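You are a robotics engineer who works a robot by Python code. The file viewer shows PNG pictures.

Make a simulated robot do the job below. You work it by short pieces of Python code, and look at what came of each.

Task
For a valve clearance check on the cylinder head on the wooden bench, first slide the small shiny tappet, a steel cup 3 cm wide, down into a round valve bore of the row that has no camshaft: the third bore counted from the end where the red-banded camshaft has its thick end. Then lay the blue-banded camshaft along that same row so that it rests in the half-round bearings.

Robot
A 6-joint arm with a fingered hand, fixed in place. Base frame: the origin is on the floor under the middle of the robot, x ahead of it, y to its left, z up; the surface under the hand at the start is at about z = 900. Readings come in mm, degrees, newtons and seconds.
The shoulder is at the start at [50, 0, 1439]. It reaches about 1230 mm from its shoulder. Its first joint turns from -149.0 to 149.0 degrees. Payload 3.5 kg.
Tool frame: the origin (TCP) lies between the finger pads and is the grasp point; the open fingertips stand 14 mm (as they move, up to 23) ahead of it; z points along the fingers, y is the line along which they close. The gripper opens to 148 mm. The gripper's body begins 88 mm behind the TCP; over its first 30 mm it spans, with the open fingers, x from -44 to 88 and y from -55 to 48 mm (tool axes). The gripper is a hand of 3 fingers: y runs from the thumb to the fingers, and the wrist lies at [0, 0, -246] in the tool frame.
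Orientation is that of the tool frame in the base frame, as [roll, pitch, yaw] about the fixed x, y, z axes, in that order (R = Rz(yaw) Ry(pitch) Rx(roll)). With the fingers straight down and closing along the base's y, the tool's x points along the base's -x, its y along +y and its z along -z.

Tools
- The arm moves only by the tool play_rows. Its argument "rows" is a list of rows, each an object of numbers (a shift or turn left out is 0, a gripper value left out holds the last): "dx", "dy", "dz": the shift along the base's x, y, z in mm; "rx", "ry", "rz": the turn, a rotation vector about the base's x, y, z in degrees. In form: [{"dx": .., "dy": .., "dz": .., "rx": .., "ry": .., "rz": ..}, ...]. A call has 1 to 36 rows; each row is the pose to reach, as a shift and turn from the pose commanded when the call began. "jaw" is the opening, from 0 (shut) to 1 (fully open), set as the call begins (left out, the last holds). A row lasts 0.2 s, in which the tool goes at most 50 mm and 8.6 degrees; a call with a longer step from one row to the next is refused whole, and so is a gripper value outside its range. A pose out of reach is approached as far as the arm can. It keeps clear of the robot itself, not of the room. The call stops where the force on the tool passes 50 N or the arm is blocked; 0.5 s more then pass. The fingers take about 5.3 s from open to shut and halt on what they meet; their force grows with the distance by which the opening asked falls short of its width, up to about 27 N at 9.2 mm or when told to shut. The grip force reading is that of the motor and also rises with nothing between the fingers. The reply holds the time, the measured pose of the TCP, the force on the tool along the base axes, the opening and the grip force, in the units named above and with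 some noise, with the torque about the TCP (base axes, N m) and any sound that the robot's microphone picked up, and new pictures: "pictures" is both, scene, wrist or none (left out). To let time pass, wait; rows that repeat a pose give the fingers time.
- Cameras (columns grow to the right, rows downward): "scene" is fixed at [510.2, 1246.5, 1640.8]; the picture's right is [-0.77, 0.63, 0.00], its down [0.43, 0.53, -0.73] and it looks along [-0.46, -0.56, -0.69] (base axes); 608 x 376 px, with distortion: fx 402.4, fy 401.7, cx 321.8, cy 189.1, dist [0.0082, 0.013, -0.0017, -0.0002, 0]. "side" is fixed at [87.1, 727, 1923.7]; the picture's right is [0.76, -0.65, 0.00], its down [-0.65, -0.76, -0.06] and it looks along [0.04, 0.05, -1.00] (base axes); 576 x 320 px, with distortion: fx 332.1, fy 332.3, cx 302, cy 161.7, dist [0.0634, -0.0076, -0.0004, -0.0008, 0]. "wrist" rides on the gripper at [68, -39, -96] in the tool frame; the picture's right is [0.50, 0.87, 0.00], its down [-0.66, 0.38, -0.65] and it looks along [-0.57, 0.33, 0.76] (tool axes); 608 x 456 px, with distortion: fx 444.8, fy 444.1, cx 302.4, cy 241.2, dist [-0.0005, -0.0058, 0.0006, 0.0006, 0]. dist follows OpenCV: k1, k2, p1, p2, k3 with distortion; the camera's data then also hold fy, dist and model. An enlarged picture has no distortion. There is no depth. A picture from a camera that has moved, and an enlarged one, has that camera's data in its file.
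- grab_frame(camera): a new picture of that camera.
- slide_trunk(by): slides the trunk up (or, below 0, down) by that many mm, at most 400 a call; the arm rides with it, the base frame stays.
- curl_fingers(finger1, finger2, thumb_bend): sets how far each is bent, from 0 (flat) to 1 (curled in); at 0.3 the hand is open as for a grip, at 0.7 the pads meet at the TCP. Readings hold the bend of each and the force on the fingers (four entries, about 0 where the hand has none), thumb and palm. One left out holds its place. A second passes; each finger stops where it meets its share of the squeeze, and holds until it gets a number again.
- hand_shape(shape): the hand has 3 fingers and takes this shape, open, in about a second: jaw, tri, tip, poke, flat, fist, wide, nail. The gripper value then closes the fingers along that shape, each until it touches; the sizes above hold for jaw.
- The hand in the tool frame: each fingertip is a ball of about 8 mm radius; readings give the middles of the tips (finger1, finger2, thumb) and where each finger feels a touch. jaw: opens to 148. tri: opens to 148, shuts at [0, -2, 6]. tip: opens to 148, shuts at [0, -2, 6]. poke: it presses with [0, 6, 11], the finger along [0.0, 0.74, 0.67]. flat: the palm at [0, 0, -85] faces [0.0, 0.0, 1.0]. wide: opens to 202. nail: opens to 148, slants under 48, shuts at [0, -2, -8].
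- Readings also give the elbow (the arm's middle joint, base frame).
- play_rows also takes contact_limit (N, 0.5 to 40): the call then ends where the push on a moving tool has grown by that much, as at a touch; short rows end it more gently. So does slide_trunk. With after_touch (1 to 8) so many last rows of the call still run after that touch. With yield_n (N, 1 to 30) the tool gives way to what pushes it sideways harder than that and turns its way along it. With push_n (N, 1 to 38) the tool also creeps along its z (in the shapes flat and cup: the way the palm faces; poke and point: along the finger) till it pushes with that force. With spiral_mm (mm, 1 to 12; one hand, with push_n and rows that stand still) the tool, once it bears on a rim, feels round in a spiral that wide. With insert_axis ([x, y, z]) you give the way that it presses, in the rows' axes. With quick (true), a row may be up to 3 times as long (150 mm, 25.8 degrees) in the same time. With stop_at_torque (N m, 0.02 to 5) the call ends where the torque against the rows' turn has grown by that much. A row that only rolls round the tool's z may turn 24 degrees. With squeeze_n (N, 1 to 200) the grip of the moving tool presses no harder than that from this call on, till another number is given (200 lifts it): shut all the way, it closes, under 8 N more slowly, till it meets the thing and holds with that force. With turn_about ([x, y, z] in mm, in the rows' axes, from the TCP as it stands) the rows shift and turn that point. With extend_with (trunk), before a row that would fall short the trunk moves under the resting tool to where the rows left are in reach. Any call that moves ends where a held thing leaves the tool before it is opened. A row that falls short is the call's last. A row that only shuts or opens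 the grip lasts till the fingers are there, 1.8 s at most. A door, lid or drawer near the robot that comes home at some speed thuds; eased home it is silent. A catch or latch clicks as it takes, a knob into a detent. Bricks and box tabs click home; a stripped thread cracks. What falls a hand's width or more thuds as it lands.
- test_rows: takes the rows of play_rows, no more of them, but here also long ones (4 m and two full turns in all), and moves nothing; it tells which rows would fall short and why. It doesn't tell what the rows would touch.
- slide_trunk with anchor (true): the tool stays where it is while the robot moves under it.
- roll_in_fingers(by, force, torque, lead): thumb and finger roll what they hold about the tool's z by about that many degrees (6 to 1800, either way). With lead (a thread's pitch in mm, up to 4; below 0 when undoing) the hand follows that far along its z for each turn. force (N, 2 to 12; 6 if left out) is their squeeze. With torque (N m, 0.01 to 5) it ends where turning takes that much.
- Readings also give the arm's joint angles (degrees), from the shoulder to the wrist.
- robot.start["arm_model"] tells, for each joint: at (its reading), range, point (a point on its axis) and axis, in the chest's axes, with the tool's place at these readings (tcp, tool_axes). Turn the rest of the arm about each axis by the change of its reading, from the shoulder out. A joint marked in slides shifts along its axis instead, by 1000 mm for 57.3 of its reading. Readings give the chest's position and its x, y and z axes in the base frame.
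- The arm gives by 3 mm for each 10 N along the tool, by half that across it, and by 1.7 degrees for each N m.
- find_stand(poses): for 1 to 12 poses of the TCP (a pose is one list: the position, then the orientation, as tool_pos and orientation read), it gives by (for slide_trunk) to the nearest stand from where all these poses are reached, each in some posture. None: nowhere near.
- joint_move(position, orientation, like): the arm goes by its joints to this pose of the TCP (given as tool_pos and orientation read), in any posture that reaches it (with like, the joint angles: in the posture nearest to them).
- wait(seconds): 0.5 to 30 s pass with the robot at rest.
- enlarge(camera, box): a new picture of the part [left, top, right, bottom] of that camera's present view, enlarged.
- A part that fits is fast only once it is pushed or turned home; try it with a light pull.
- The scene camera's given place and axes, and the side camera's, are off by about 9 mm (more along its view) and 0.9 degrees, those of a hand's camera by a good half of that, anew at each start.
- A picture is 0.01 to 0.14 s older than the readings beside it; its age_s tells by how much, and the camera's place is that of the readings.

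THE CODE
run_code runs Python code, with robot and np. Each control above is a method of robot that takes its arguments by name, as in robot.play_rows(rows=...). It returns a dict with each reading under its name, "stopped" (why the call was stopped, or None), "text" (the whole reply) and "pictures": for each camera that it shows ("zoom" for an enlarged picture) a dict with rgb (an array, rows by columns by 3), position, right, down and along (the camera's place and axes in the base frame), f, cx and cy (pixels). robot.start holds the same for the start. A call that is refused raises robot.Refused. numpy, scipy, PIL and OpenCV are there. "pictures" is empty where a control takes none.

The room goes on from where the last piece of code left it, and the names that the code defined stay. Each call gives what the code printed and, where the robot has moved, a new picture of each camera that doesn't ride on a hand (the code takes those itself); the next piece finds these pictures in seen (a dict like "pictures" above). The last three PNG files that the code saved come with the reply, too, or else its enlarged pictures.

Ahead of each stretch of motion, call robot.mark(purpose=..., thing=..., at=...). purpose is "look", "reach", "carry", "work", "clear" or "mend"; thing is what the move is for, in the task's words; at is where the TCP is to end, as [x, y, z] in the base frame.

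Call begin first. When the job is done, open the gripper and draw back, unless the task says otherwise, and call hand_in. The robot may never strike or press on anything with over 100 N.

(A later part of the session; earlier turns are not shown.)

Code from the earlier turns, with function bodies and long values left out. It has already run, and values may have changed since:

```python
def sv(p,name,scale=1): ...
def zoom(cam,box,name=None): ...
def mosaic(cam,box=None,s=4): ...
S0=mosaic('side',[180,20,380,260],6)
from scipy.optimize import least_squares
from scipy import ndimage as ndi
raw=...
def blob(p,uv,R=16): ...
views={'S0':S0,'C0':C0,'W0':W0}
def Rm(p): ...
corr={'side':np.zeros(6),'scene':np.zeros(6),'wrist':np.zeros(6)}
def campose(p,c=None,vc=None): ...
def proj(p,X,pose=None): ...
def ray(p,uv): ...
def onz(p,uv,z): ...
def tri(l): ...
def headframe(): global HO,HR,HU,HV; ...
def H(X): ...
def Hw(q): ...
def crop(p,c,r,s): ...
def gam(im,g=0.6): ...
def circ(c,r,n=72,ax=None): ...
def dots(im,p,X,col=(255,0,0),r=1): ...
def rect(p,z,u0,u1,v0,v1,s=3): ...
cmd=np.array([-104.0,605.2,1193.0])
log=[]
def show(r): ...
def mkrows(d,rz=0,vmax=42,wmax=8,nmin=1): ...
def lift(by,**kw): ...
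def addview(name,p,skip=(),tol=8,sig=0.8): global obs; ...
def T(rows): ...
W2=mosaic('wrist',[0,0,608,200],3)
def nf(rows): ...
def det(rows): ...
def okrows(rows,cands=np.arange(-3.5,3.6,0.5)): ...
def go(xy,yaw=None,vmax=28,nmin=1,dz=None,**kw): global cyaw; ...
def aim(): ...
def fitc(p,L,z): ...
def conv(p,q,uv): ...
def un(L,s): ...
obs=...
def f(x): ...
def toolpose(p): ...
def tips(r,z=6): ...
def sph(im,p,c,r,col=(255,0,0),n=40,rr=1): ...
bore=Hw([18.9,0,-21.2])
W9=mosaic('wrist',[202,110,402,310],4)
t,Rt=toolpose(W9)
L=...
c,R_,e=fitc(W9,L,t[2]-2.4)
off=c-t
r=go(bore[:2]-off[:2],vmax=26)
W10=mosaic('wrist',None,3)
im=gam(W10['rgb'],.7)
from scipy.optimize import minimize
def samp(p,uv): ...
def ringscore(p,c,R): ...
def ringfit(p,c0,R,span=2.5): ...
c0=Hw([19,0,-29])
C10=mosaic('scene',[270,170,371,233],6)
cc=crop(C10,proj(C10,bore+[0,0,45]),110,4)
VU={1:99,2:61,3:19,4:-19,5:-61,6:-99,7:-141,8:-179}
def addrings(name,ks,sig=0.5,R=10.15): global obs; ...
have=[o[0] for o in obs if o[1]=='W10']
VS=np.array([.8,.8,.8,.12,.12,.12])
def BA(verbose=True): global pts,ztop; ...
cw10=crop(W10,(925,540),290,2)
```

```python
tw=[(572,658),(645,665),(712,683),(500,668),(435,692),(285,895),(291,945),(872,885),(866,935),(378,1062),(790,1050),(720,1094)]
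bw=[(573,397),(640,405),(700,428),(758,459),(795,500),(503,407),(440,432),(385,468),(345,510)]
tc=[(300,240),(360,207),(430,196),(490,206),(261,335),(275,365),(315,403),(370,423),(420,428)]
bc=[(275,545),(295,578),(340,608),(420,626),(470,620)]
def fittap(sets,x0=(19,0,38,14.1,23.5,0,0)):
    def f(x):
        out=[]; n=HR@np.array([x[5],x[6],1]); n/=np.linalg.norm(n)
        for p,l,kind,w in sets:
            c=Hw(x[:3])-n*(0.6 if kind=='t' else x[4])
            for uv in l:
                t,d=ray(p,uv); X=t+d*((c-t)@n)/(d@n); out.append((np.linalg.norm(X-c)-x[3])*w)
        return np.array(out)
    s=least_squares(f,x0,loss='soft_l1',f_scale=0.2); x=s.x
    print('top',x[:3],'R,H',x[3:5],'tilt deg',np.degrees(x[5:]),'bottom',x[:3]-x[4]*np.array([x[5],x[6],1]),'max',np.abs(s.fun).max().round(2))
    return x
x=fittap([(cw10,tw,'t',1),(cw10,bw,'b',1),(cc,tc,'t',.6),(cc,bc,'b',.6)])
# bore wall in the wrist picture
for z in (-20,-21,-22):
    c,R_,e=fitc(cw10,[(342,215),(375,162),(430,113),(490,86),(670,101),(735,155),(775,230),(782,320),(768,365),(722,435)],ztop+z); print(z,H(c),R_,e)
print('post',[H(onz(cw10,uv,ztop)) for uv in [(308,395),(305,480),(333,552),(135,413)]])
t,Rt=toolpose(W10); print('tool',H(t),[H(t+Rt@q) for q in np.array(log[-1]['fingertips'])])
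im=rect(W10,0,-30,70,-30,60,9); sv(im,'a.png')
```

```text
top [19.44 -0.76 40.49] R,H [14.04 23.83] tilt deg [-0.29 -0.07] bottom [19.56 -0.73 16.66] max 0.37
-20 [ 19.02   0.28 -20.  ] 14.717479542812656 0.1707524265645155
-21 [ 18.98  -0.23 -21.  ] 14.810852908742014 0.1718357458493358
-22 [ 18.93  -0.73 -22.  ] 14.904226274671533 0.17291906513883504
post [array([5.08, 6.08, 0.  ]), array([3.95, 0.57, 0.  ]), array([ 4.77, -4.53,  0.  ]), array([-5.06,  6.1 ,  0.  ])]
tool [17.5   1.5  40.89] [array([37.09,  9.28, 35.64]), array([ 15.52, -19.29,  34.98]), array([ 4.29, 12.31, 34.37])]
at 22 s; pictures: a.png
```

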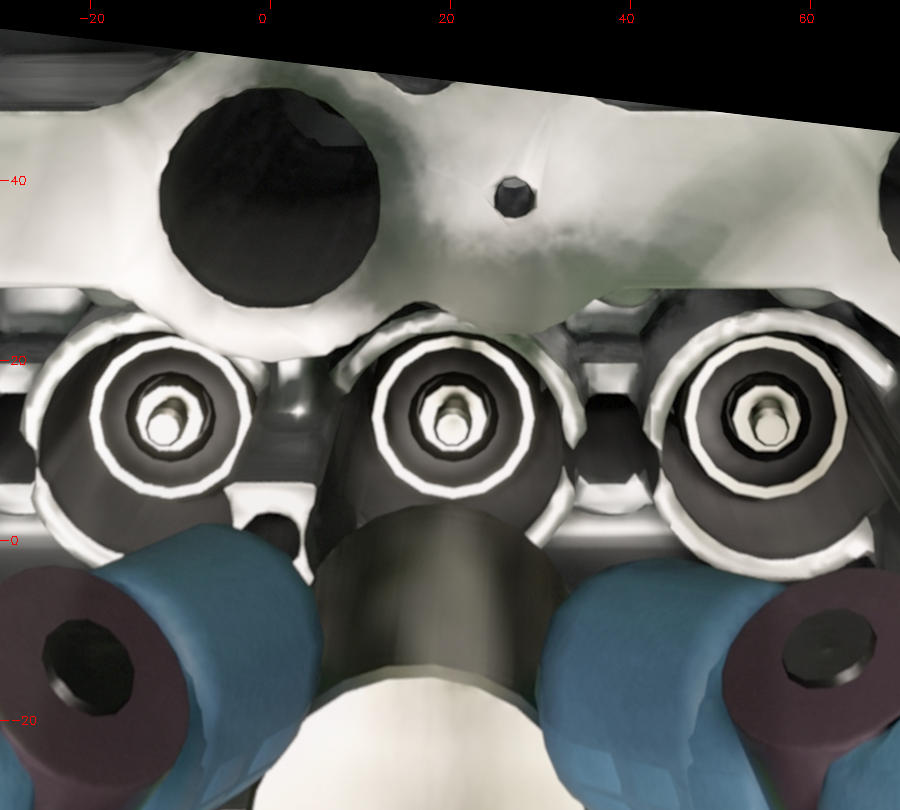

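```python
r=show(robot.play_rows(rows=[dict(dx=-0.9,dy=0.1)])); cmd[:2]+=[-0.9,0.1]
r=lift(-29,contact_limit=3)
def locate(p,holes,rings,tol=25):
    p['vc']=views['W10']['vc'].copy()
    for it in range(2):
        O=[]
        for n in holes:
            uv=proj(p,pts[n]); t,R=campose(p); dep=((pts[n]-t)@R)[2]
            b=blob(p,uv,int(p['f']*4.6/dep)+3)
            if b is not None and np.linalg.norm(b-uv)<tol: O.append((n,b,1.5))
        for k in rings:
            n='ring%d'%k; c,sc=ringfit(p,pts[n],10.08)
            if sc>1.1: O.append((n,proj(p,c),0.6))
        X=np.array([pts[o[0]] for o in O]); U=np.array([o[1] for o in O]); sg=np.array([o[2] for o in O])[:,None]
        s=least_squares(lambda v:np.concatenate([((proj(p,X,campose(p,None,v))-U)/sg).ravel(),v/VS]),p['vc'],loss='soft_l1',f_scale=2)
        p['vc']=s.x
    print(dict(zip([o[0] for o in O],np.linalg.norm(proj(p,X)-U,axis=1).round(1).tolist())),s.x)
W11=mosaic('wrist',[0,0,608,380],3); W11['rd']=r
C11=mosaic('scene',[270,170,371,233],6)
im=gam(W11['rgb'],.6); dots(im,W11,np.array([pts[n] for n in pts]),r=3); sv(im,'a.png')
cc=crop(C11,proj(C11,Hw([19,0,-5])),110,4); sv(gam(cc['rgb'],.6),'b.png')
```

```text
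{'stopped': None, 'time': 22.9, 'tool_pos': [162.8, 778.1, 1079.7], 'orientation': [179.6, -0.7, 98.3], 'force': [-0.6, -0.4, -0.5], 'ft_torque': [-0.02, 0.02, -0.01], 'grip_width': 22.9, 'grasp_force': 3.8, 'finger forces': [3.1, 3.3, 0.1, 0.1, 2.3, 0.0], 'fingertips': [[17.9, 11.0, 5.5], [-17.9, 10.8, 5.8], [0.7, -17.1, 6.4]], 'joint angles': [-81.8, 0.0, 9.9, 9.8, -0.2, -89.3, 73.4], 'chest position': [-0.9, 0.9, 1325.0]}
['touch: [[12.6, 9.2, 5.6], [-13.7, 9.8, 5.7], [-0.8, -11.0, 5.9]]', "joints allow a turn about the tool's z of: [90.0, -240.0]"]
{'stopped': 'the force on the tool changed by as much as was asked; the commanded pose is now the measured one', 'time': 24.9, 'tool_pos': [163.3, 777.5, 1062.0], 'orientation': [179.6, -0.7, 98.3], 'force': [0.4, -0.2, 0.2], 'ft_torque': [0.05, 0.0, 0.01], 'grip_width': 21.8, 'grasp_force': 3.4, 'finger forces': [3.2, 3.2, 0.0, 0.1, 2.1, 0.0], 'fingertips': [[18.2, 12.8, 6.2], [-19.7, 11.1, 6.8], [0.0, -16.1, 6.0]], 'joint angles': [-81.7, 0.0, 9.9, 9.8, -0.2, -89.3, 73.4], 'chest position': [-0.4, 0.4, 1308.5]}
['touch: [[11.6, 11.2, 4.5], [-13.3, 8.7, 7.2], [-1.6, -10.0, 7.2]]']
at 25 s; pictures: scene, side, a.png, b.png
```

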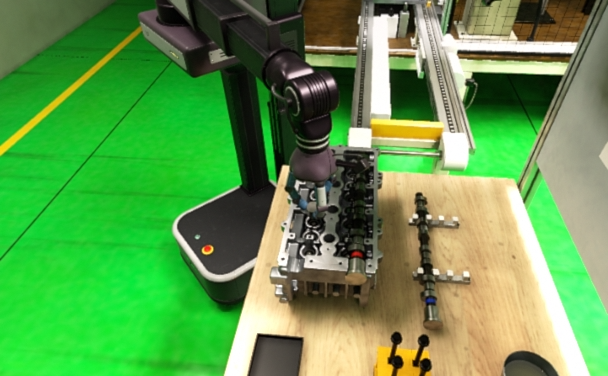

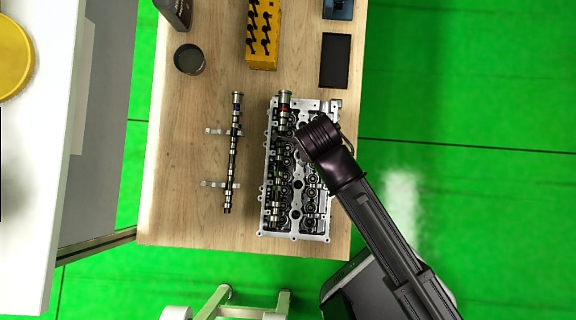

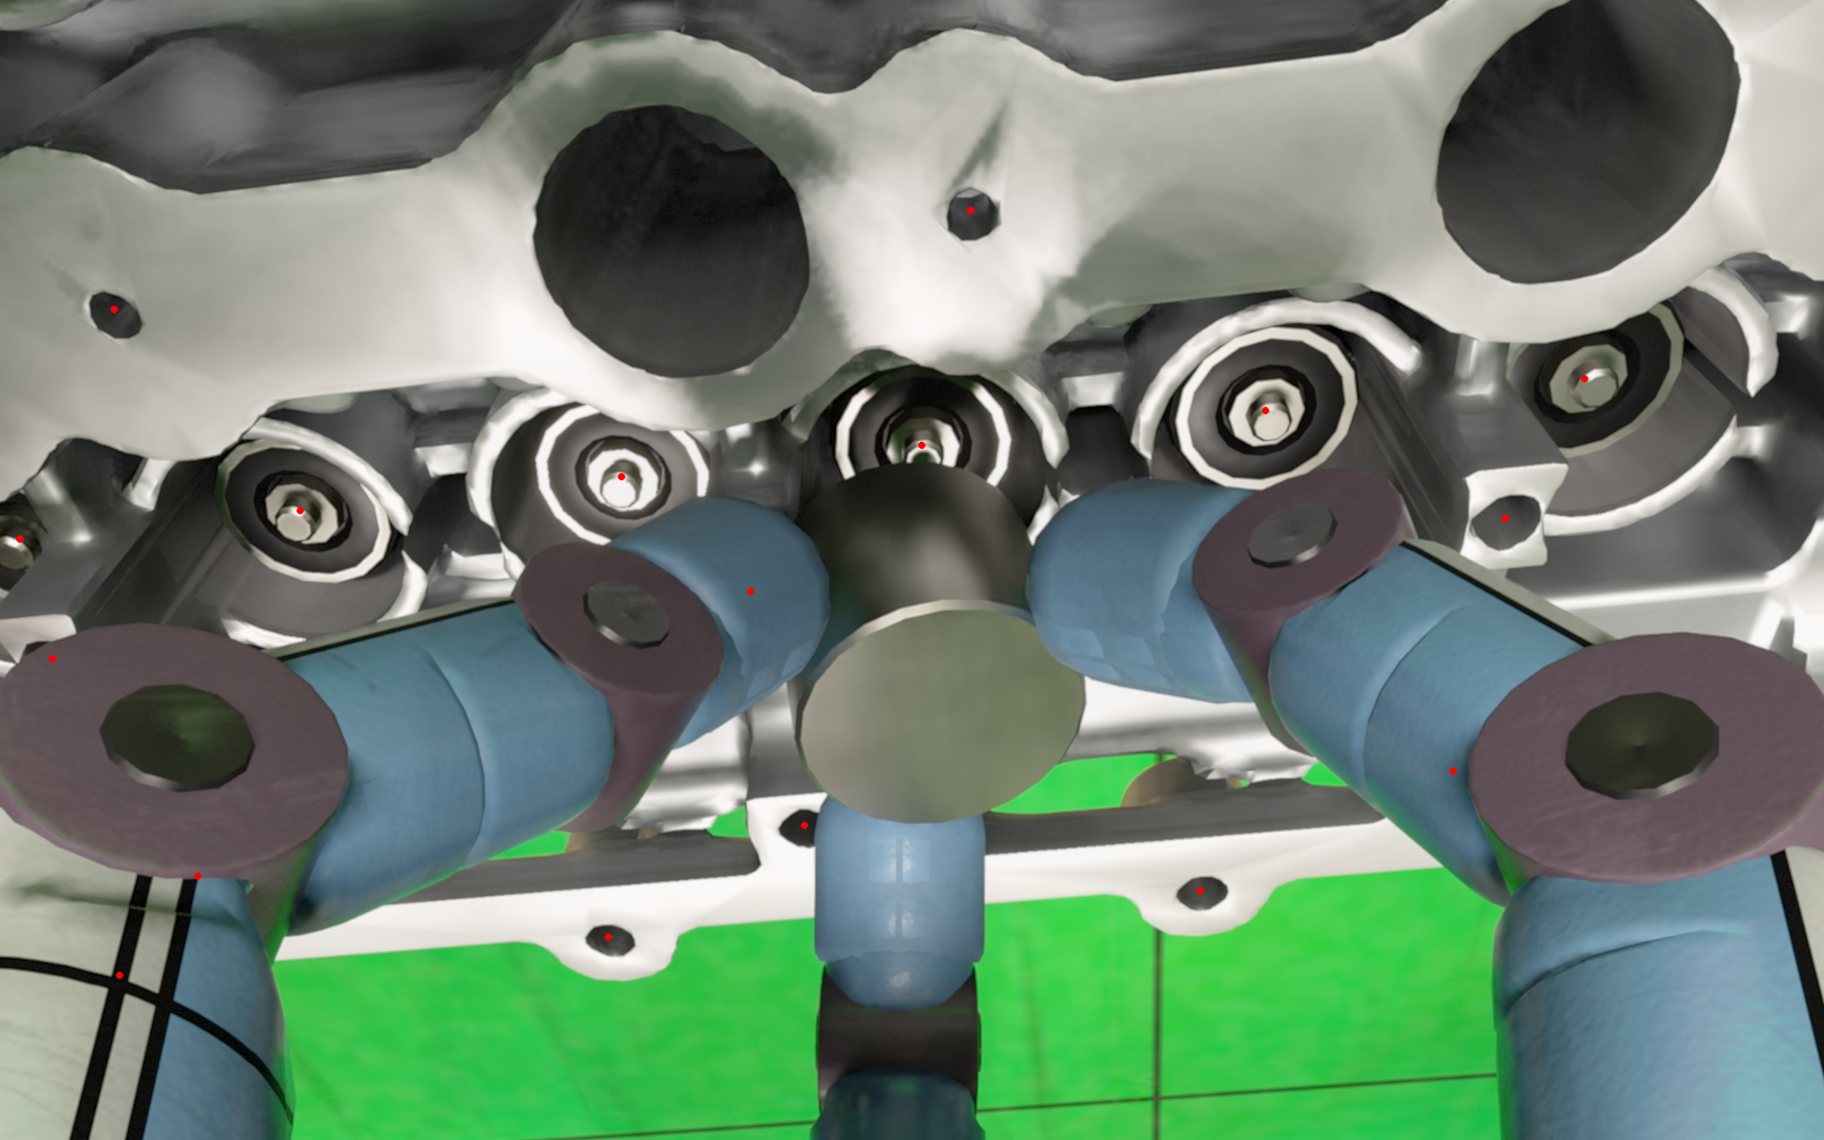

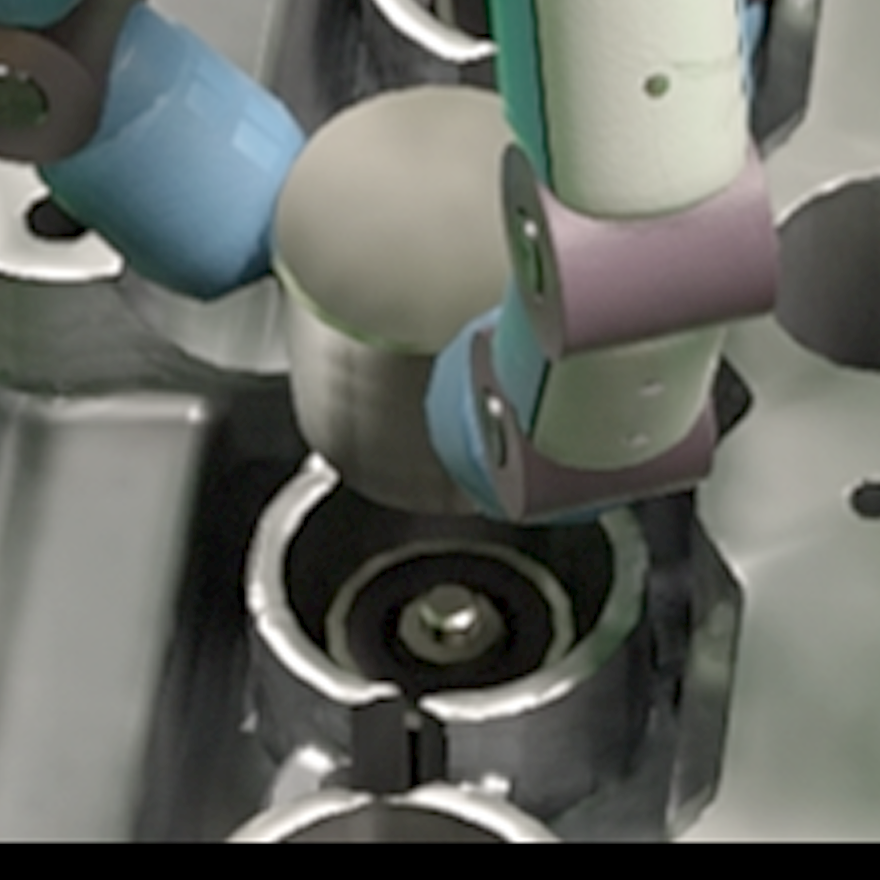

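```python
cmd[2]=1062.5
locate(W11,('m2','m3','E1i','e1','e2'),(2,3,4,5))
for p in (W10,W11):
    t,Rt=toolpose(p); print('tool',H(t),H(t+Rt[:,2]*100)-H(t))
cw11=crop(W11,(935,640),200,3); sv(gam(cw11['rgb'],.45),'a.png')
```

```text
{'m2': 0.6, 'm3': 3.2, 'E1i': 1.0, 'e1': 1.2, 'e2': 2.1, 'ring2': 0.5, 'ring3': 0.9, 'ring4': 0.8, 'ring5': 2.3} [ 0.27 -0.36 -0.29 -0.04 -0.15 -0.01]
tool [17.5   1.5  40.89] [  1.18   0.37 -99.99]
tool [16.76  2.8  22.9 ] [  0.85   0.56 -99.99]
at 25 s; pictures: a.png
```

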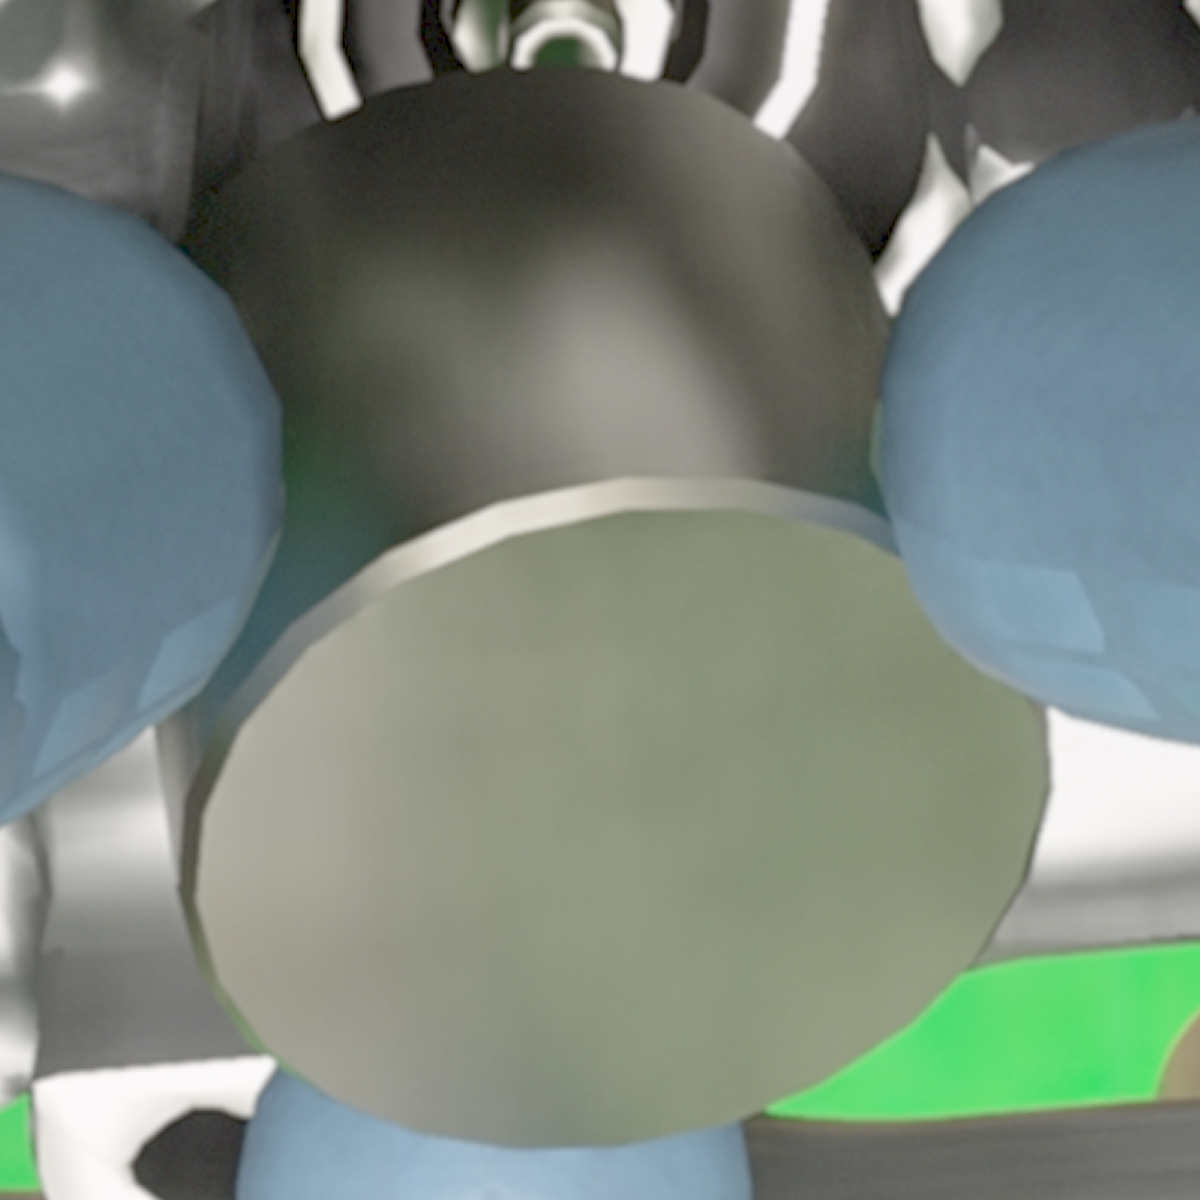

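```python
tw=[(628,477),(755,479),(865,507),(505,502),(385,553),(290,628),(185,800),(178,892),(205,975),(250,1045),(420,1132),(525,1150),(630,1146),(740,1120),(835,1080),(920,1025),(1030,875),(1053,790)]
bw=[(360,106),(430,80),(540,66),(650,76),(740,110),(790,143),(835,200),(875,272),(265,155),(205,205)]
tc=[(272,240),(282,185),(320,128),(385,93),(450,85),(495,92),(285,285),(330,328),(385,350),(430,355)]
bc=[(297,410),(310,445),(345,483),(400,508),(465,515)]
x=fittap([(cw11,tw,'t',1),(cw11,bw,'b',1),(cc,tc,'t',.6),(cc,bc,'b',.6)],x0=(19,0,23,14,24,0.1,0))
n=np.array([x[5],x[6],1]);n/=np.linalg.norm(n)
print(circ(x[:3]-n*24,14,24,n).round(1))
t,Rt=toolpose(W11); print([H(t+Rt@q) for q in np.array(log[-1]['fingertips'])], aim())
```

```text
top [20.44 -0.21 24.26] R,H [13.97 24.11] tilt deg [ 8.83 -2.  ] bottom [16.73  0.63  0.15] max 0.38
[[ 29.8   5.5  -1.3]
 [ 28.1   8.7  -0.9]
 [ 25.7  11.4  -0.4]
 [ 22.6  13.3   0.1]
 [ 19.2  14.4   0.7]
 [ 15.6  14.5   1.2]
 [ 12.   13.7   1.7]
 [  8.8  12.    2.2]
 [  6.2   9.5   2.5]
 [  4.2   6.5   2.7]
 [  3.2   3.    2.7]
 [  3.   -0.7   2.6]
 [  3.8  -4.2   2.4]
 [  5.5  -7.5   2. ]
 [  7.9 -10.2   1.5]
 [ 11.  -12.1   1. ]
 [ 14.4 -13.2   0.4]
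 [ 18.  -13.3  -0.1]
 [ 21.5 -12.5  -0.6]
 [ 24.7 -10.8  -1.1]
 [ 27.4  -8.3  -1.4]
 [ 29.3  -5.2  -1.6]
 [ 30.4  -1.7  -1.6]
 [ 30.6   1.9  -1.5]]
[array([37.96,  9.76, 16.92]), array([ 13.94, -19.59,  15.95]), array([ 3.91, 12.46, 16.85])] [ 165.93  777.93 1055.07]
at 25 s; pictures: scene, side
```

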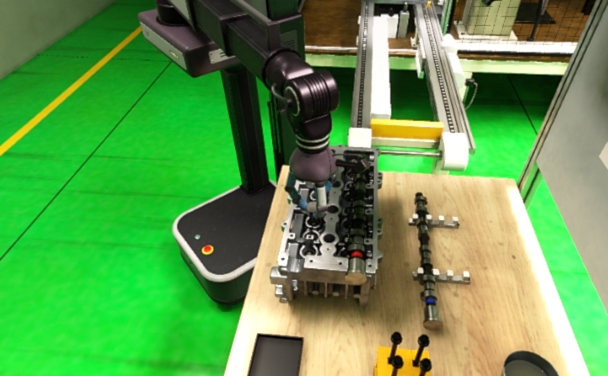

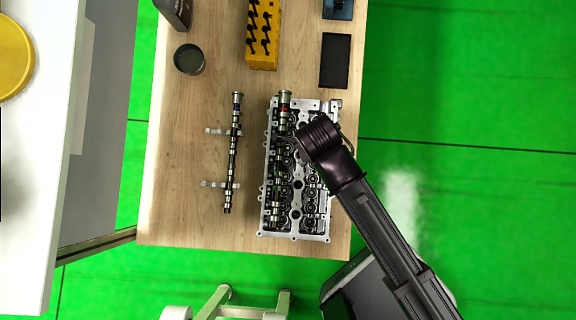

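```python
d=HR@np.array([14.5,37.5,0]); cmd[:2]=[164.2,778.2]
robot.mark(purpose='mend',thing='tappet',at=[float(cmd[0]+d[0]),float(cmd[1]+d[1]),1064.5])
r=lift(6)
r=go(cmd[:2]+d[:2],vmax=14)
W12=mosaic('wrist',[0,0,608,380],3); W12['rd']=r
C12=mosaic('scene',[280,170,381,233],6)
im=gam(W12['rgb'],.6); dots(im,W12,np.array([pts[n] for n in pts]),r=3); sv(im,'a.png')
cc=crop(C12,proj(C12,Hw([33,38,15])),110,4); sv(gam(cc['rgb'],.6),'b.png')
```

```text
{'stopped': None, 'time': 25.7, 'tool_pos': [163.6, 777.4, 1066.6], 'orientation': [179.6, -0.7, 98.3], 'force': [-0.4, 0.5, 0.1], 'ft_torque': [0.04, -0.02, -0.02], 'grip_width': 21.4, 'grasp_force': 3.2, 'finger forces': [3.7, 3.6, 0.0, 0.0, 2.1, 0.1], 'fingertips': [[18.2, 12.8, 6.2], [-19.7, 11.1, 6.8], [0.0, -16.1, 6.0]], 'joint angles': [-81.8, 0.0, 9.9, 9.8, -0.2, -89.3, 73.4], 'chest position': [-1.2, 0.3, 1312.3]}
['touch: [[12.0, 9.4, 5.5], [-13.9, 8.4, 6.9], [-0.8, -9.6, 6.3]]']
ok [-1.5 -1.  -0.5  0.   0.5  1.   1.5  2. ] dz 0.25 rows 5
{'stopped': None, 'time': 27.0, 'tool_pos': [146.6, 815.3, 1067.9], 'orientation': [179.6, -0.7, 98.3], 'force': [0.2, 0.2, -0.3], 'ft_torque': [-0.03, -0.01, -0.02], 'grip_width': 22.0, 'grasp_force': 3.7, 'finger forces': [4.1, 3.9, 0.0, 0.1, 1.7, 0.0], 'fingertips': [[18.9, 11.8, 5.9], [-18.2, 11.4, 6.0], [0.1, -16.5, 5.9]], 'joint angles': [-83.3, 0.0, 10.9, 10.8, -0.2, -89.3, 74.9], 'chest position': [-1.1, -0.0, 1313.5]}
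['touch: [[13.0, 9.7, 4.9], [-11.8, 9.3, 6.8], [-1.7, -10.5, 6.4]]', "joints allow a turn about the tool's z of: [90.0, -240.0]"]
at 27 s; pictures: scene, side, a.png, b.png
```

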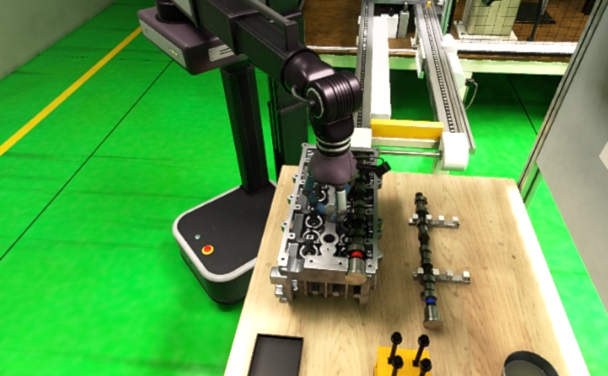

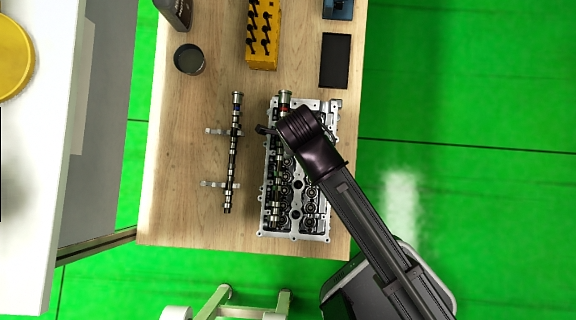

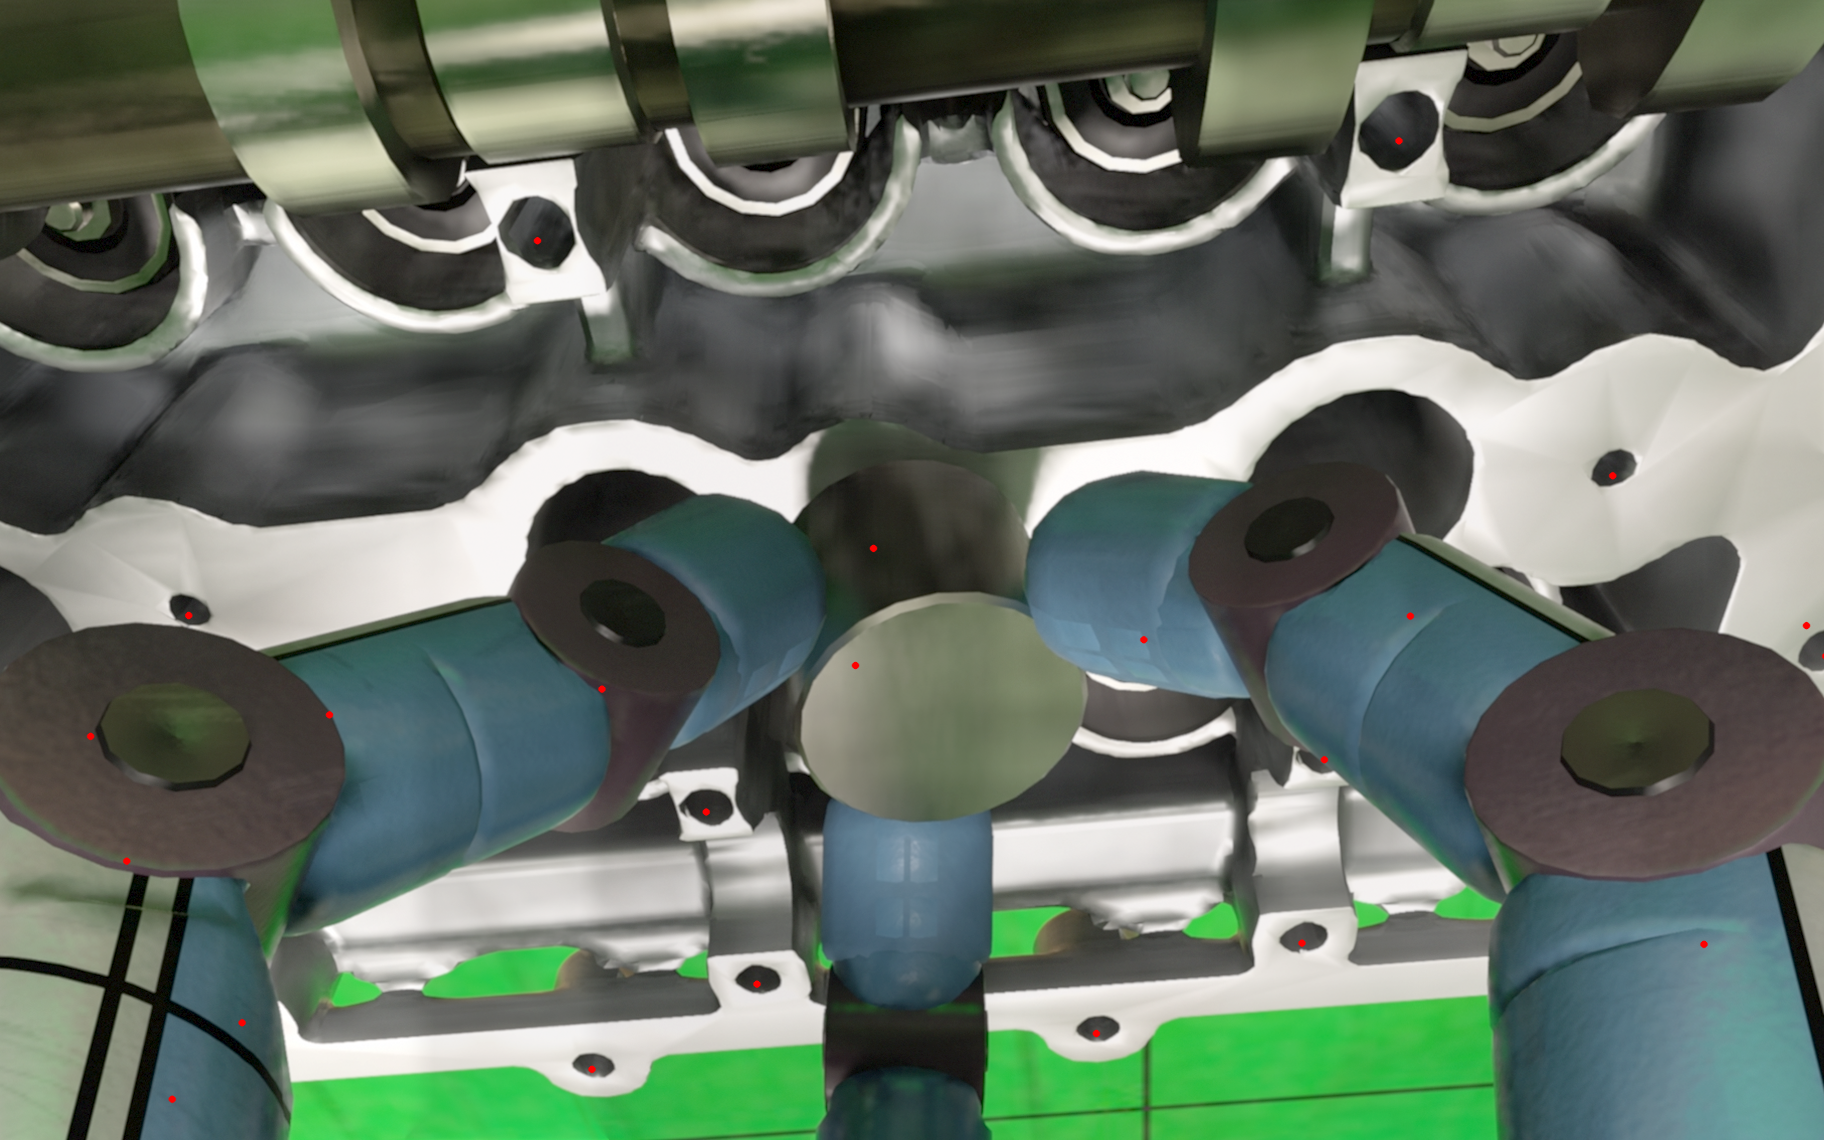

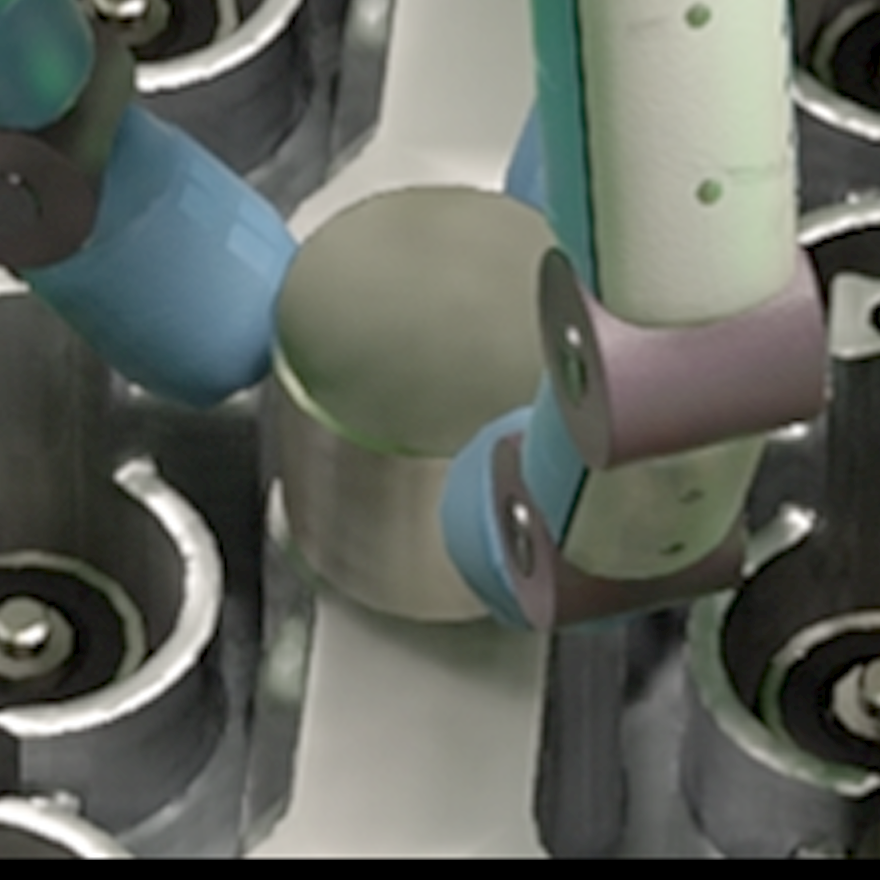

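```python
HL=('R2i','R1i','m1','m3','E2i','E2o','E1o','e1','e2')
locate(W12,HL,())
t,Rt=toolpose(W12); print('tool',H(t))
r=lift(-4.5)
r=show(robot.play_rows(rows=[{}],jaw=37/148))
W13=mosaic('wrist',[0,0,608,380],3); W13['rd']=r
C13=mosaic('scene',[280,170,381,233],6)
locate(W13,HL,())
t,Rt=toolpose(W13); print('tool',H(t))
cw=crop(W13,(920,640),250,2); sv(gam(cw['rgb'],.55),'a.png')
cc=crop(C13,proj(C13,Hw([33,38,15])),110,4); sv(gam(cc['rgb'],.6),'b.png')
```

```text
{'R2i': 0.5, 'R1i': 1.1, 'm1': 1.1, 'm3': 0.2, 'E2i': 0.5, 'E2o': 0.3, 'E1o': 0.4, 'e1': 0.2, 'e2': 0.3} [-0.    0.81  0.02  0.01 -0.05  0.08]
tool [30.37 40.01 29.6 ]
{'stopped': None, 'time': 27.7, 'tool_pos': [146.7, 816.3, 1063.5], 'orientation': [179.6, -0.7, 98.3], 'force': [-0.6, 0.0, -0.7], 'ft_torque': [-0.02, 0.0, 0.0], 'grip_width': 22.0, 'grasp_force': 3.4, 'finger forces': [4.0, 4.0, 0.0, 0.0, 1.8, 0.0], 'fingertips': [[18.9, 11.8, 5.9], [-18.2, 11.4, 6.0], [0.1, -16.5, 5.9]], 'joint angles': [-83.3, 0.0, 10.9, 10.8, -0.2, -89.3, 75.0], 'chest position': [-0.1, 1.8, 1308.8]}
['touch: [[13.1, 10.1, 4.9], [-11.7, 9.7, 7.2], [-0.9, -10.4, 7.1]]']
{'stopped': None, 'time': 29.0, 'tool_pos': [146.7, 816.2, 1063.5], 'orientation': [179.6, -0.7, 98.3], 'force': [0.4, 0.4, -0.1], 'ft_torque': [-0.04, -0.02, 0.01], 'grip_width': 36.3, 'grasp_force': 0.1, 'finger forces': [0.2, 0.0, 0.1, 0.0, 0.0, 0.0], 'fingertips': [[23.0, 14.3, 5.5], [-23.5, 13.5, 5.4], [-0.6, -26.4, 6.8]], 'joint angles': [-83.3, 0.0, 10.9, 10.8, -0.2, -89.3, 75.0], 'chest position': [-0.1, 1.8, 1308.8]}
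['mean force: [0.02, -0.11, 0.06]', "joints allow a turn about the tool's z of: [90.0, -240.0]"]
{'R2i': 0.7, 'R1i': 1.3, 'm1': 1.1, 'E2i': 0.4, 'E2o': 0.3, 'E1o': 0.6, 'e1': 0.5, 'e2': 0.7} [ 0.49  0.29  0.53  0.07 -0.06  0.08]
tool [30.73 40.97 25.28]
at 29 s; pictures: scene, side, a.png, b.png
```

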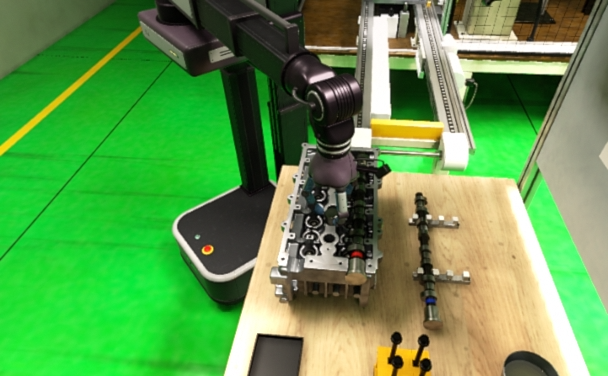

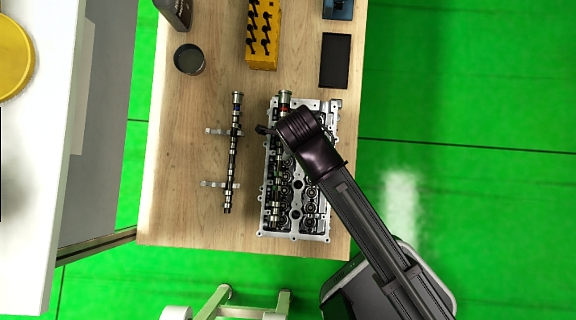

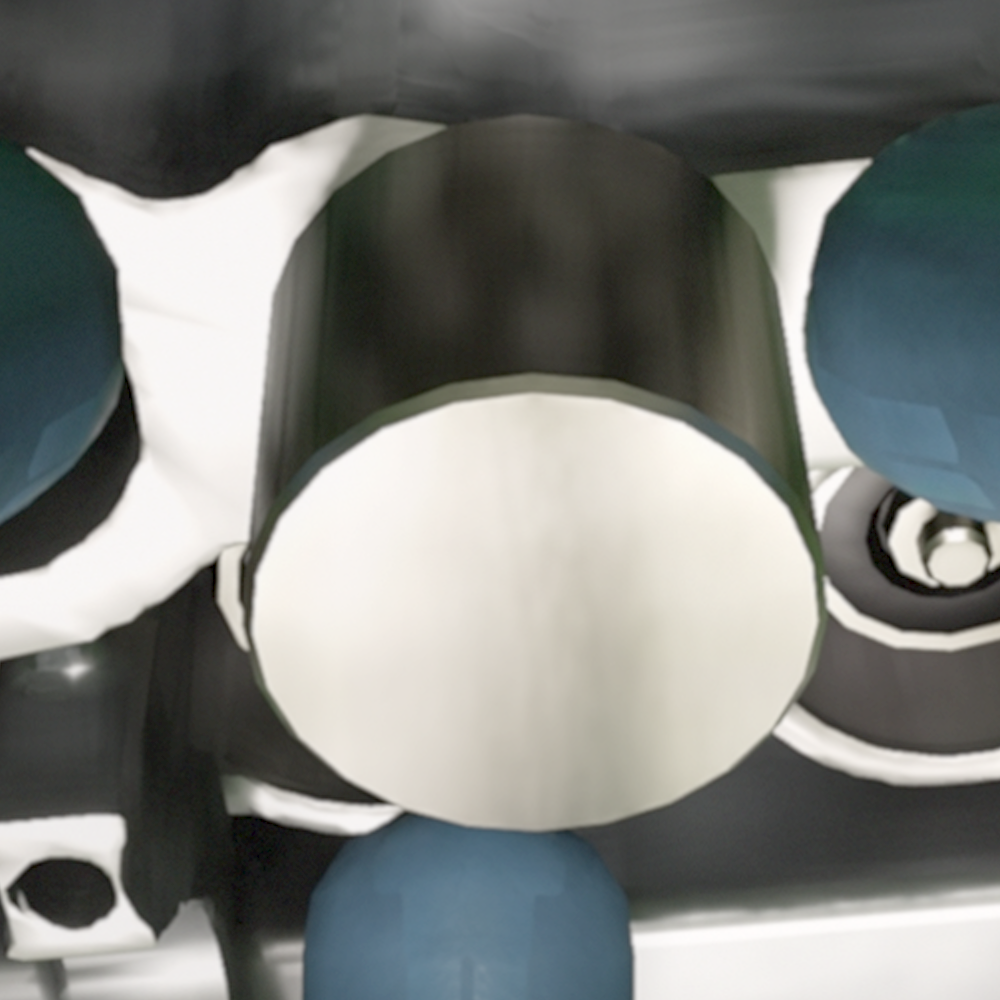

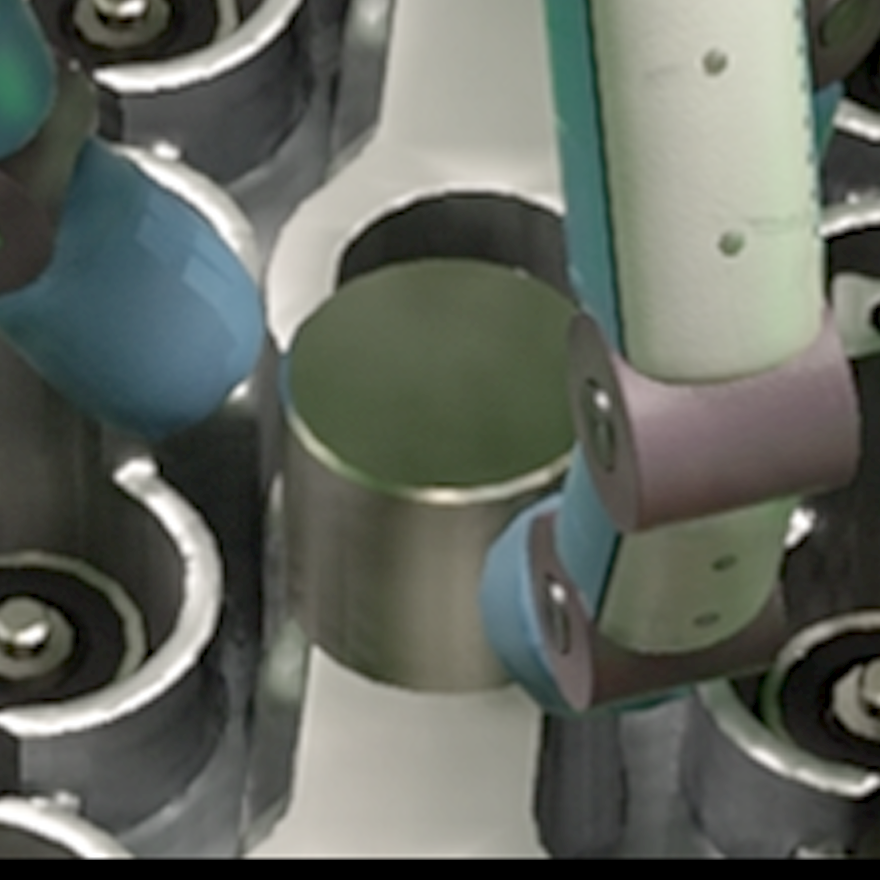

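```python
tw=[(533,372),(613,380),(690,405),(750,445),(455,381),(378,410),(313,455),(243,620),(256,680),(827,610),(815,670),(785,725),(735,775),(675,805),(535,832),(345,780),(295,738)]
bw=[(530,113),(590,120),(655,141),(712,177),(752,220),(775,272),(445,127),(385,153),(335,192),(295,240),(274,295)]
tc=[(280,380),(295,325),(335,290),(385,265),(450,258),(520,270),(570,300),(295,435),(340,475),(395,498),(445,503),(500,497),(550,475)]
bc=[(312,645),(345,668),(390,685),(450,692),(500,686)]
x=fittap([(cw,tw,'t',1),(cw,bw,'b',1),(cc,tc,'t',.6),(cc,bc,'b',.6)],x0=(33,38,24,14,24,0,0))
print('in tool',(Hw(x[:3])-t)@Rt)
t0,R0=toolpose(W10); print('earlier held',(Hw([19.44,-.76,40.49])-t0)@R0)
print(aim(),t)
```

```text
top [33.96 38.47 24.35] R,H [14.09 23.75] tilt deg [-0.2  -0.03] bottom [34.04 38.49  0.6 ] max 0.27
in tool [-0.08  4.07  0.96]
earlier held [-0.65  2.9   0.41]
[ 147.4   815.27 1056.93] [ 147.14  815.13 1064.07]
at 29 s; pictures: scene, side
```

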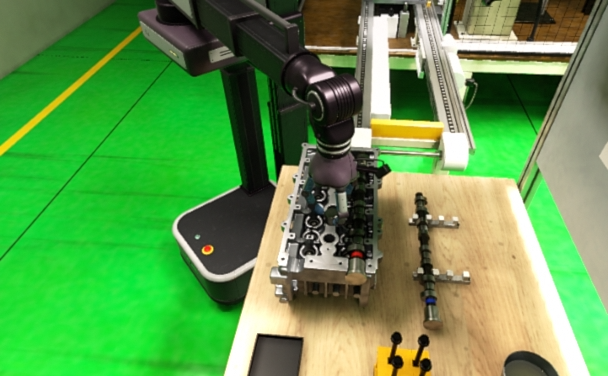

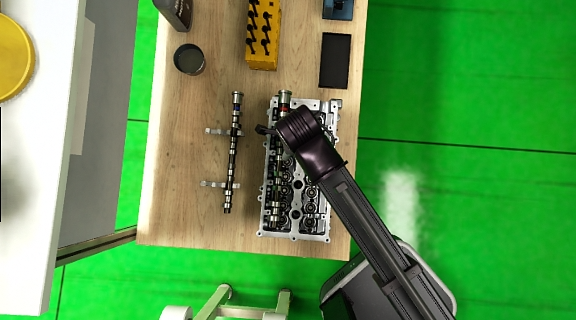

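```python
r=lift(2)
r=show(robot.play_rows(rows=[dict(dx=1.2)],jaw=0,squeeze_n=4)); cmd[0]+=1.2
W14=mosaic('wrist',[0,0,608,380],3); W14['rd']=r
C14=mosaic('scene',[280,170,381,233],6)
locate(W14,HL,())
t,Rt=toolpose(W14); print('tool',H(t))
def drawtap(im,p,x):
    n=HR@np.array([x[5],x[6],1]);n/=np.linalg.norm(n)
    dots(im,p,circ(Hw(x[:3])-.6*n,x[3],36,n),r=1.5); dots(im,p,circ(Hw(x[:3])-x[4]*n,x[3],36,n),(0,255,255),r=1.5); return im
cw=crop(W14,(920,640),250,2); sv(drawtap(gam(cw['rgb'],.55),cw,x),'a.png')
cc=crop(C14,proj(C14,Hw([33,38,15])),110,4); sv(drawtap(gam(cc['rgb'],.6),cc,x),'b.png')
```

```text
{'stopped': None, 'time': 29.8, 'tool_pos': [148.0, 815.2, 1065.0], 'orientation': [179.6, -0.7, 98.3], 'force': [-0.4, -0.6, -1.5], 'ft_torque': [-0.01, 0.01, -0.01], 'grip_width': 36.8, 'grasp_force': 0.1, 'finger forces': [0.0, 0.0, 0.0, 0.0, 0.0, 0.0], 'fingertips': [[21.7, 12.7, 5.9], [-23.5, 13.5, 5.4], [-0.6, -26.4, 6.8]], 'joint angles': [-83.2, 0.0, 10.9, 10.8, -0.2, -89.3, 74.9], 'chest position': [0.2, -0.1, 1310.7]}
{'stopped': None, 'time': 30.7, 'tool_pos': [148.4, 815.1, 1064.6], 'orientation': [179.6, -0.7, 98.3], 'force': [-0.6, 0.3, 0.6], 'ft_torque': [0.0, 0.0, 0.03], 'grip_width': 22.2, 'grasp_force': 3.7, 'finger forces': [0.4, 0.5, 0.0, 0.1, 0.8, 0.0], 'fingertips': [[18.4, 12.3, 6.8], [-19.9, 11.0, 6.4], [-0.4, -16.8, 6.1]], 'joint angles': [-83.2, 0.0, 10.9, 10.8, -0.2, -89.3, 74.9], 'chest position': [0.1, -0.1, 1310.3]}
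['touch: [[12.2, 9.8, 5.8], [-12.5, 9.0, 6.4], [-0.2, -10.1, 6.3]]', "joints allow a turn about the tool's z of: [90.0, -240.0]"]
{'R2i': 0.5, 'R1i': 1.0, 'm1': 0.9, 'E2i': 0.7, 'E2o': 0.4, 'E1o': 0.5, 'e1': 0.1, 'e2': 0.6} [0.19 0.92 1.43 0.03 0.01 0.08]
tool [31.28 39.85 26.6 ]
at 31 s; pictures: scene, side, a.png, b.png
```

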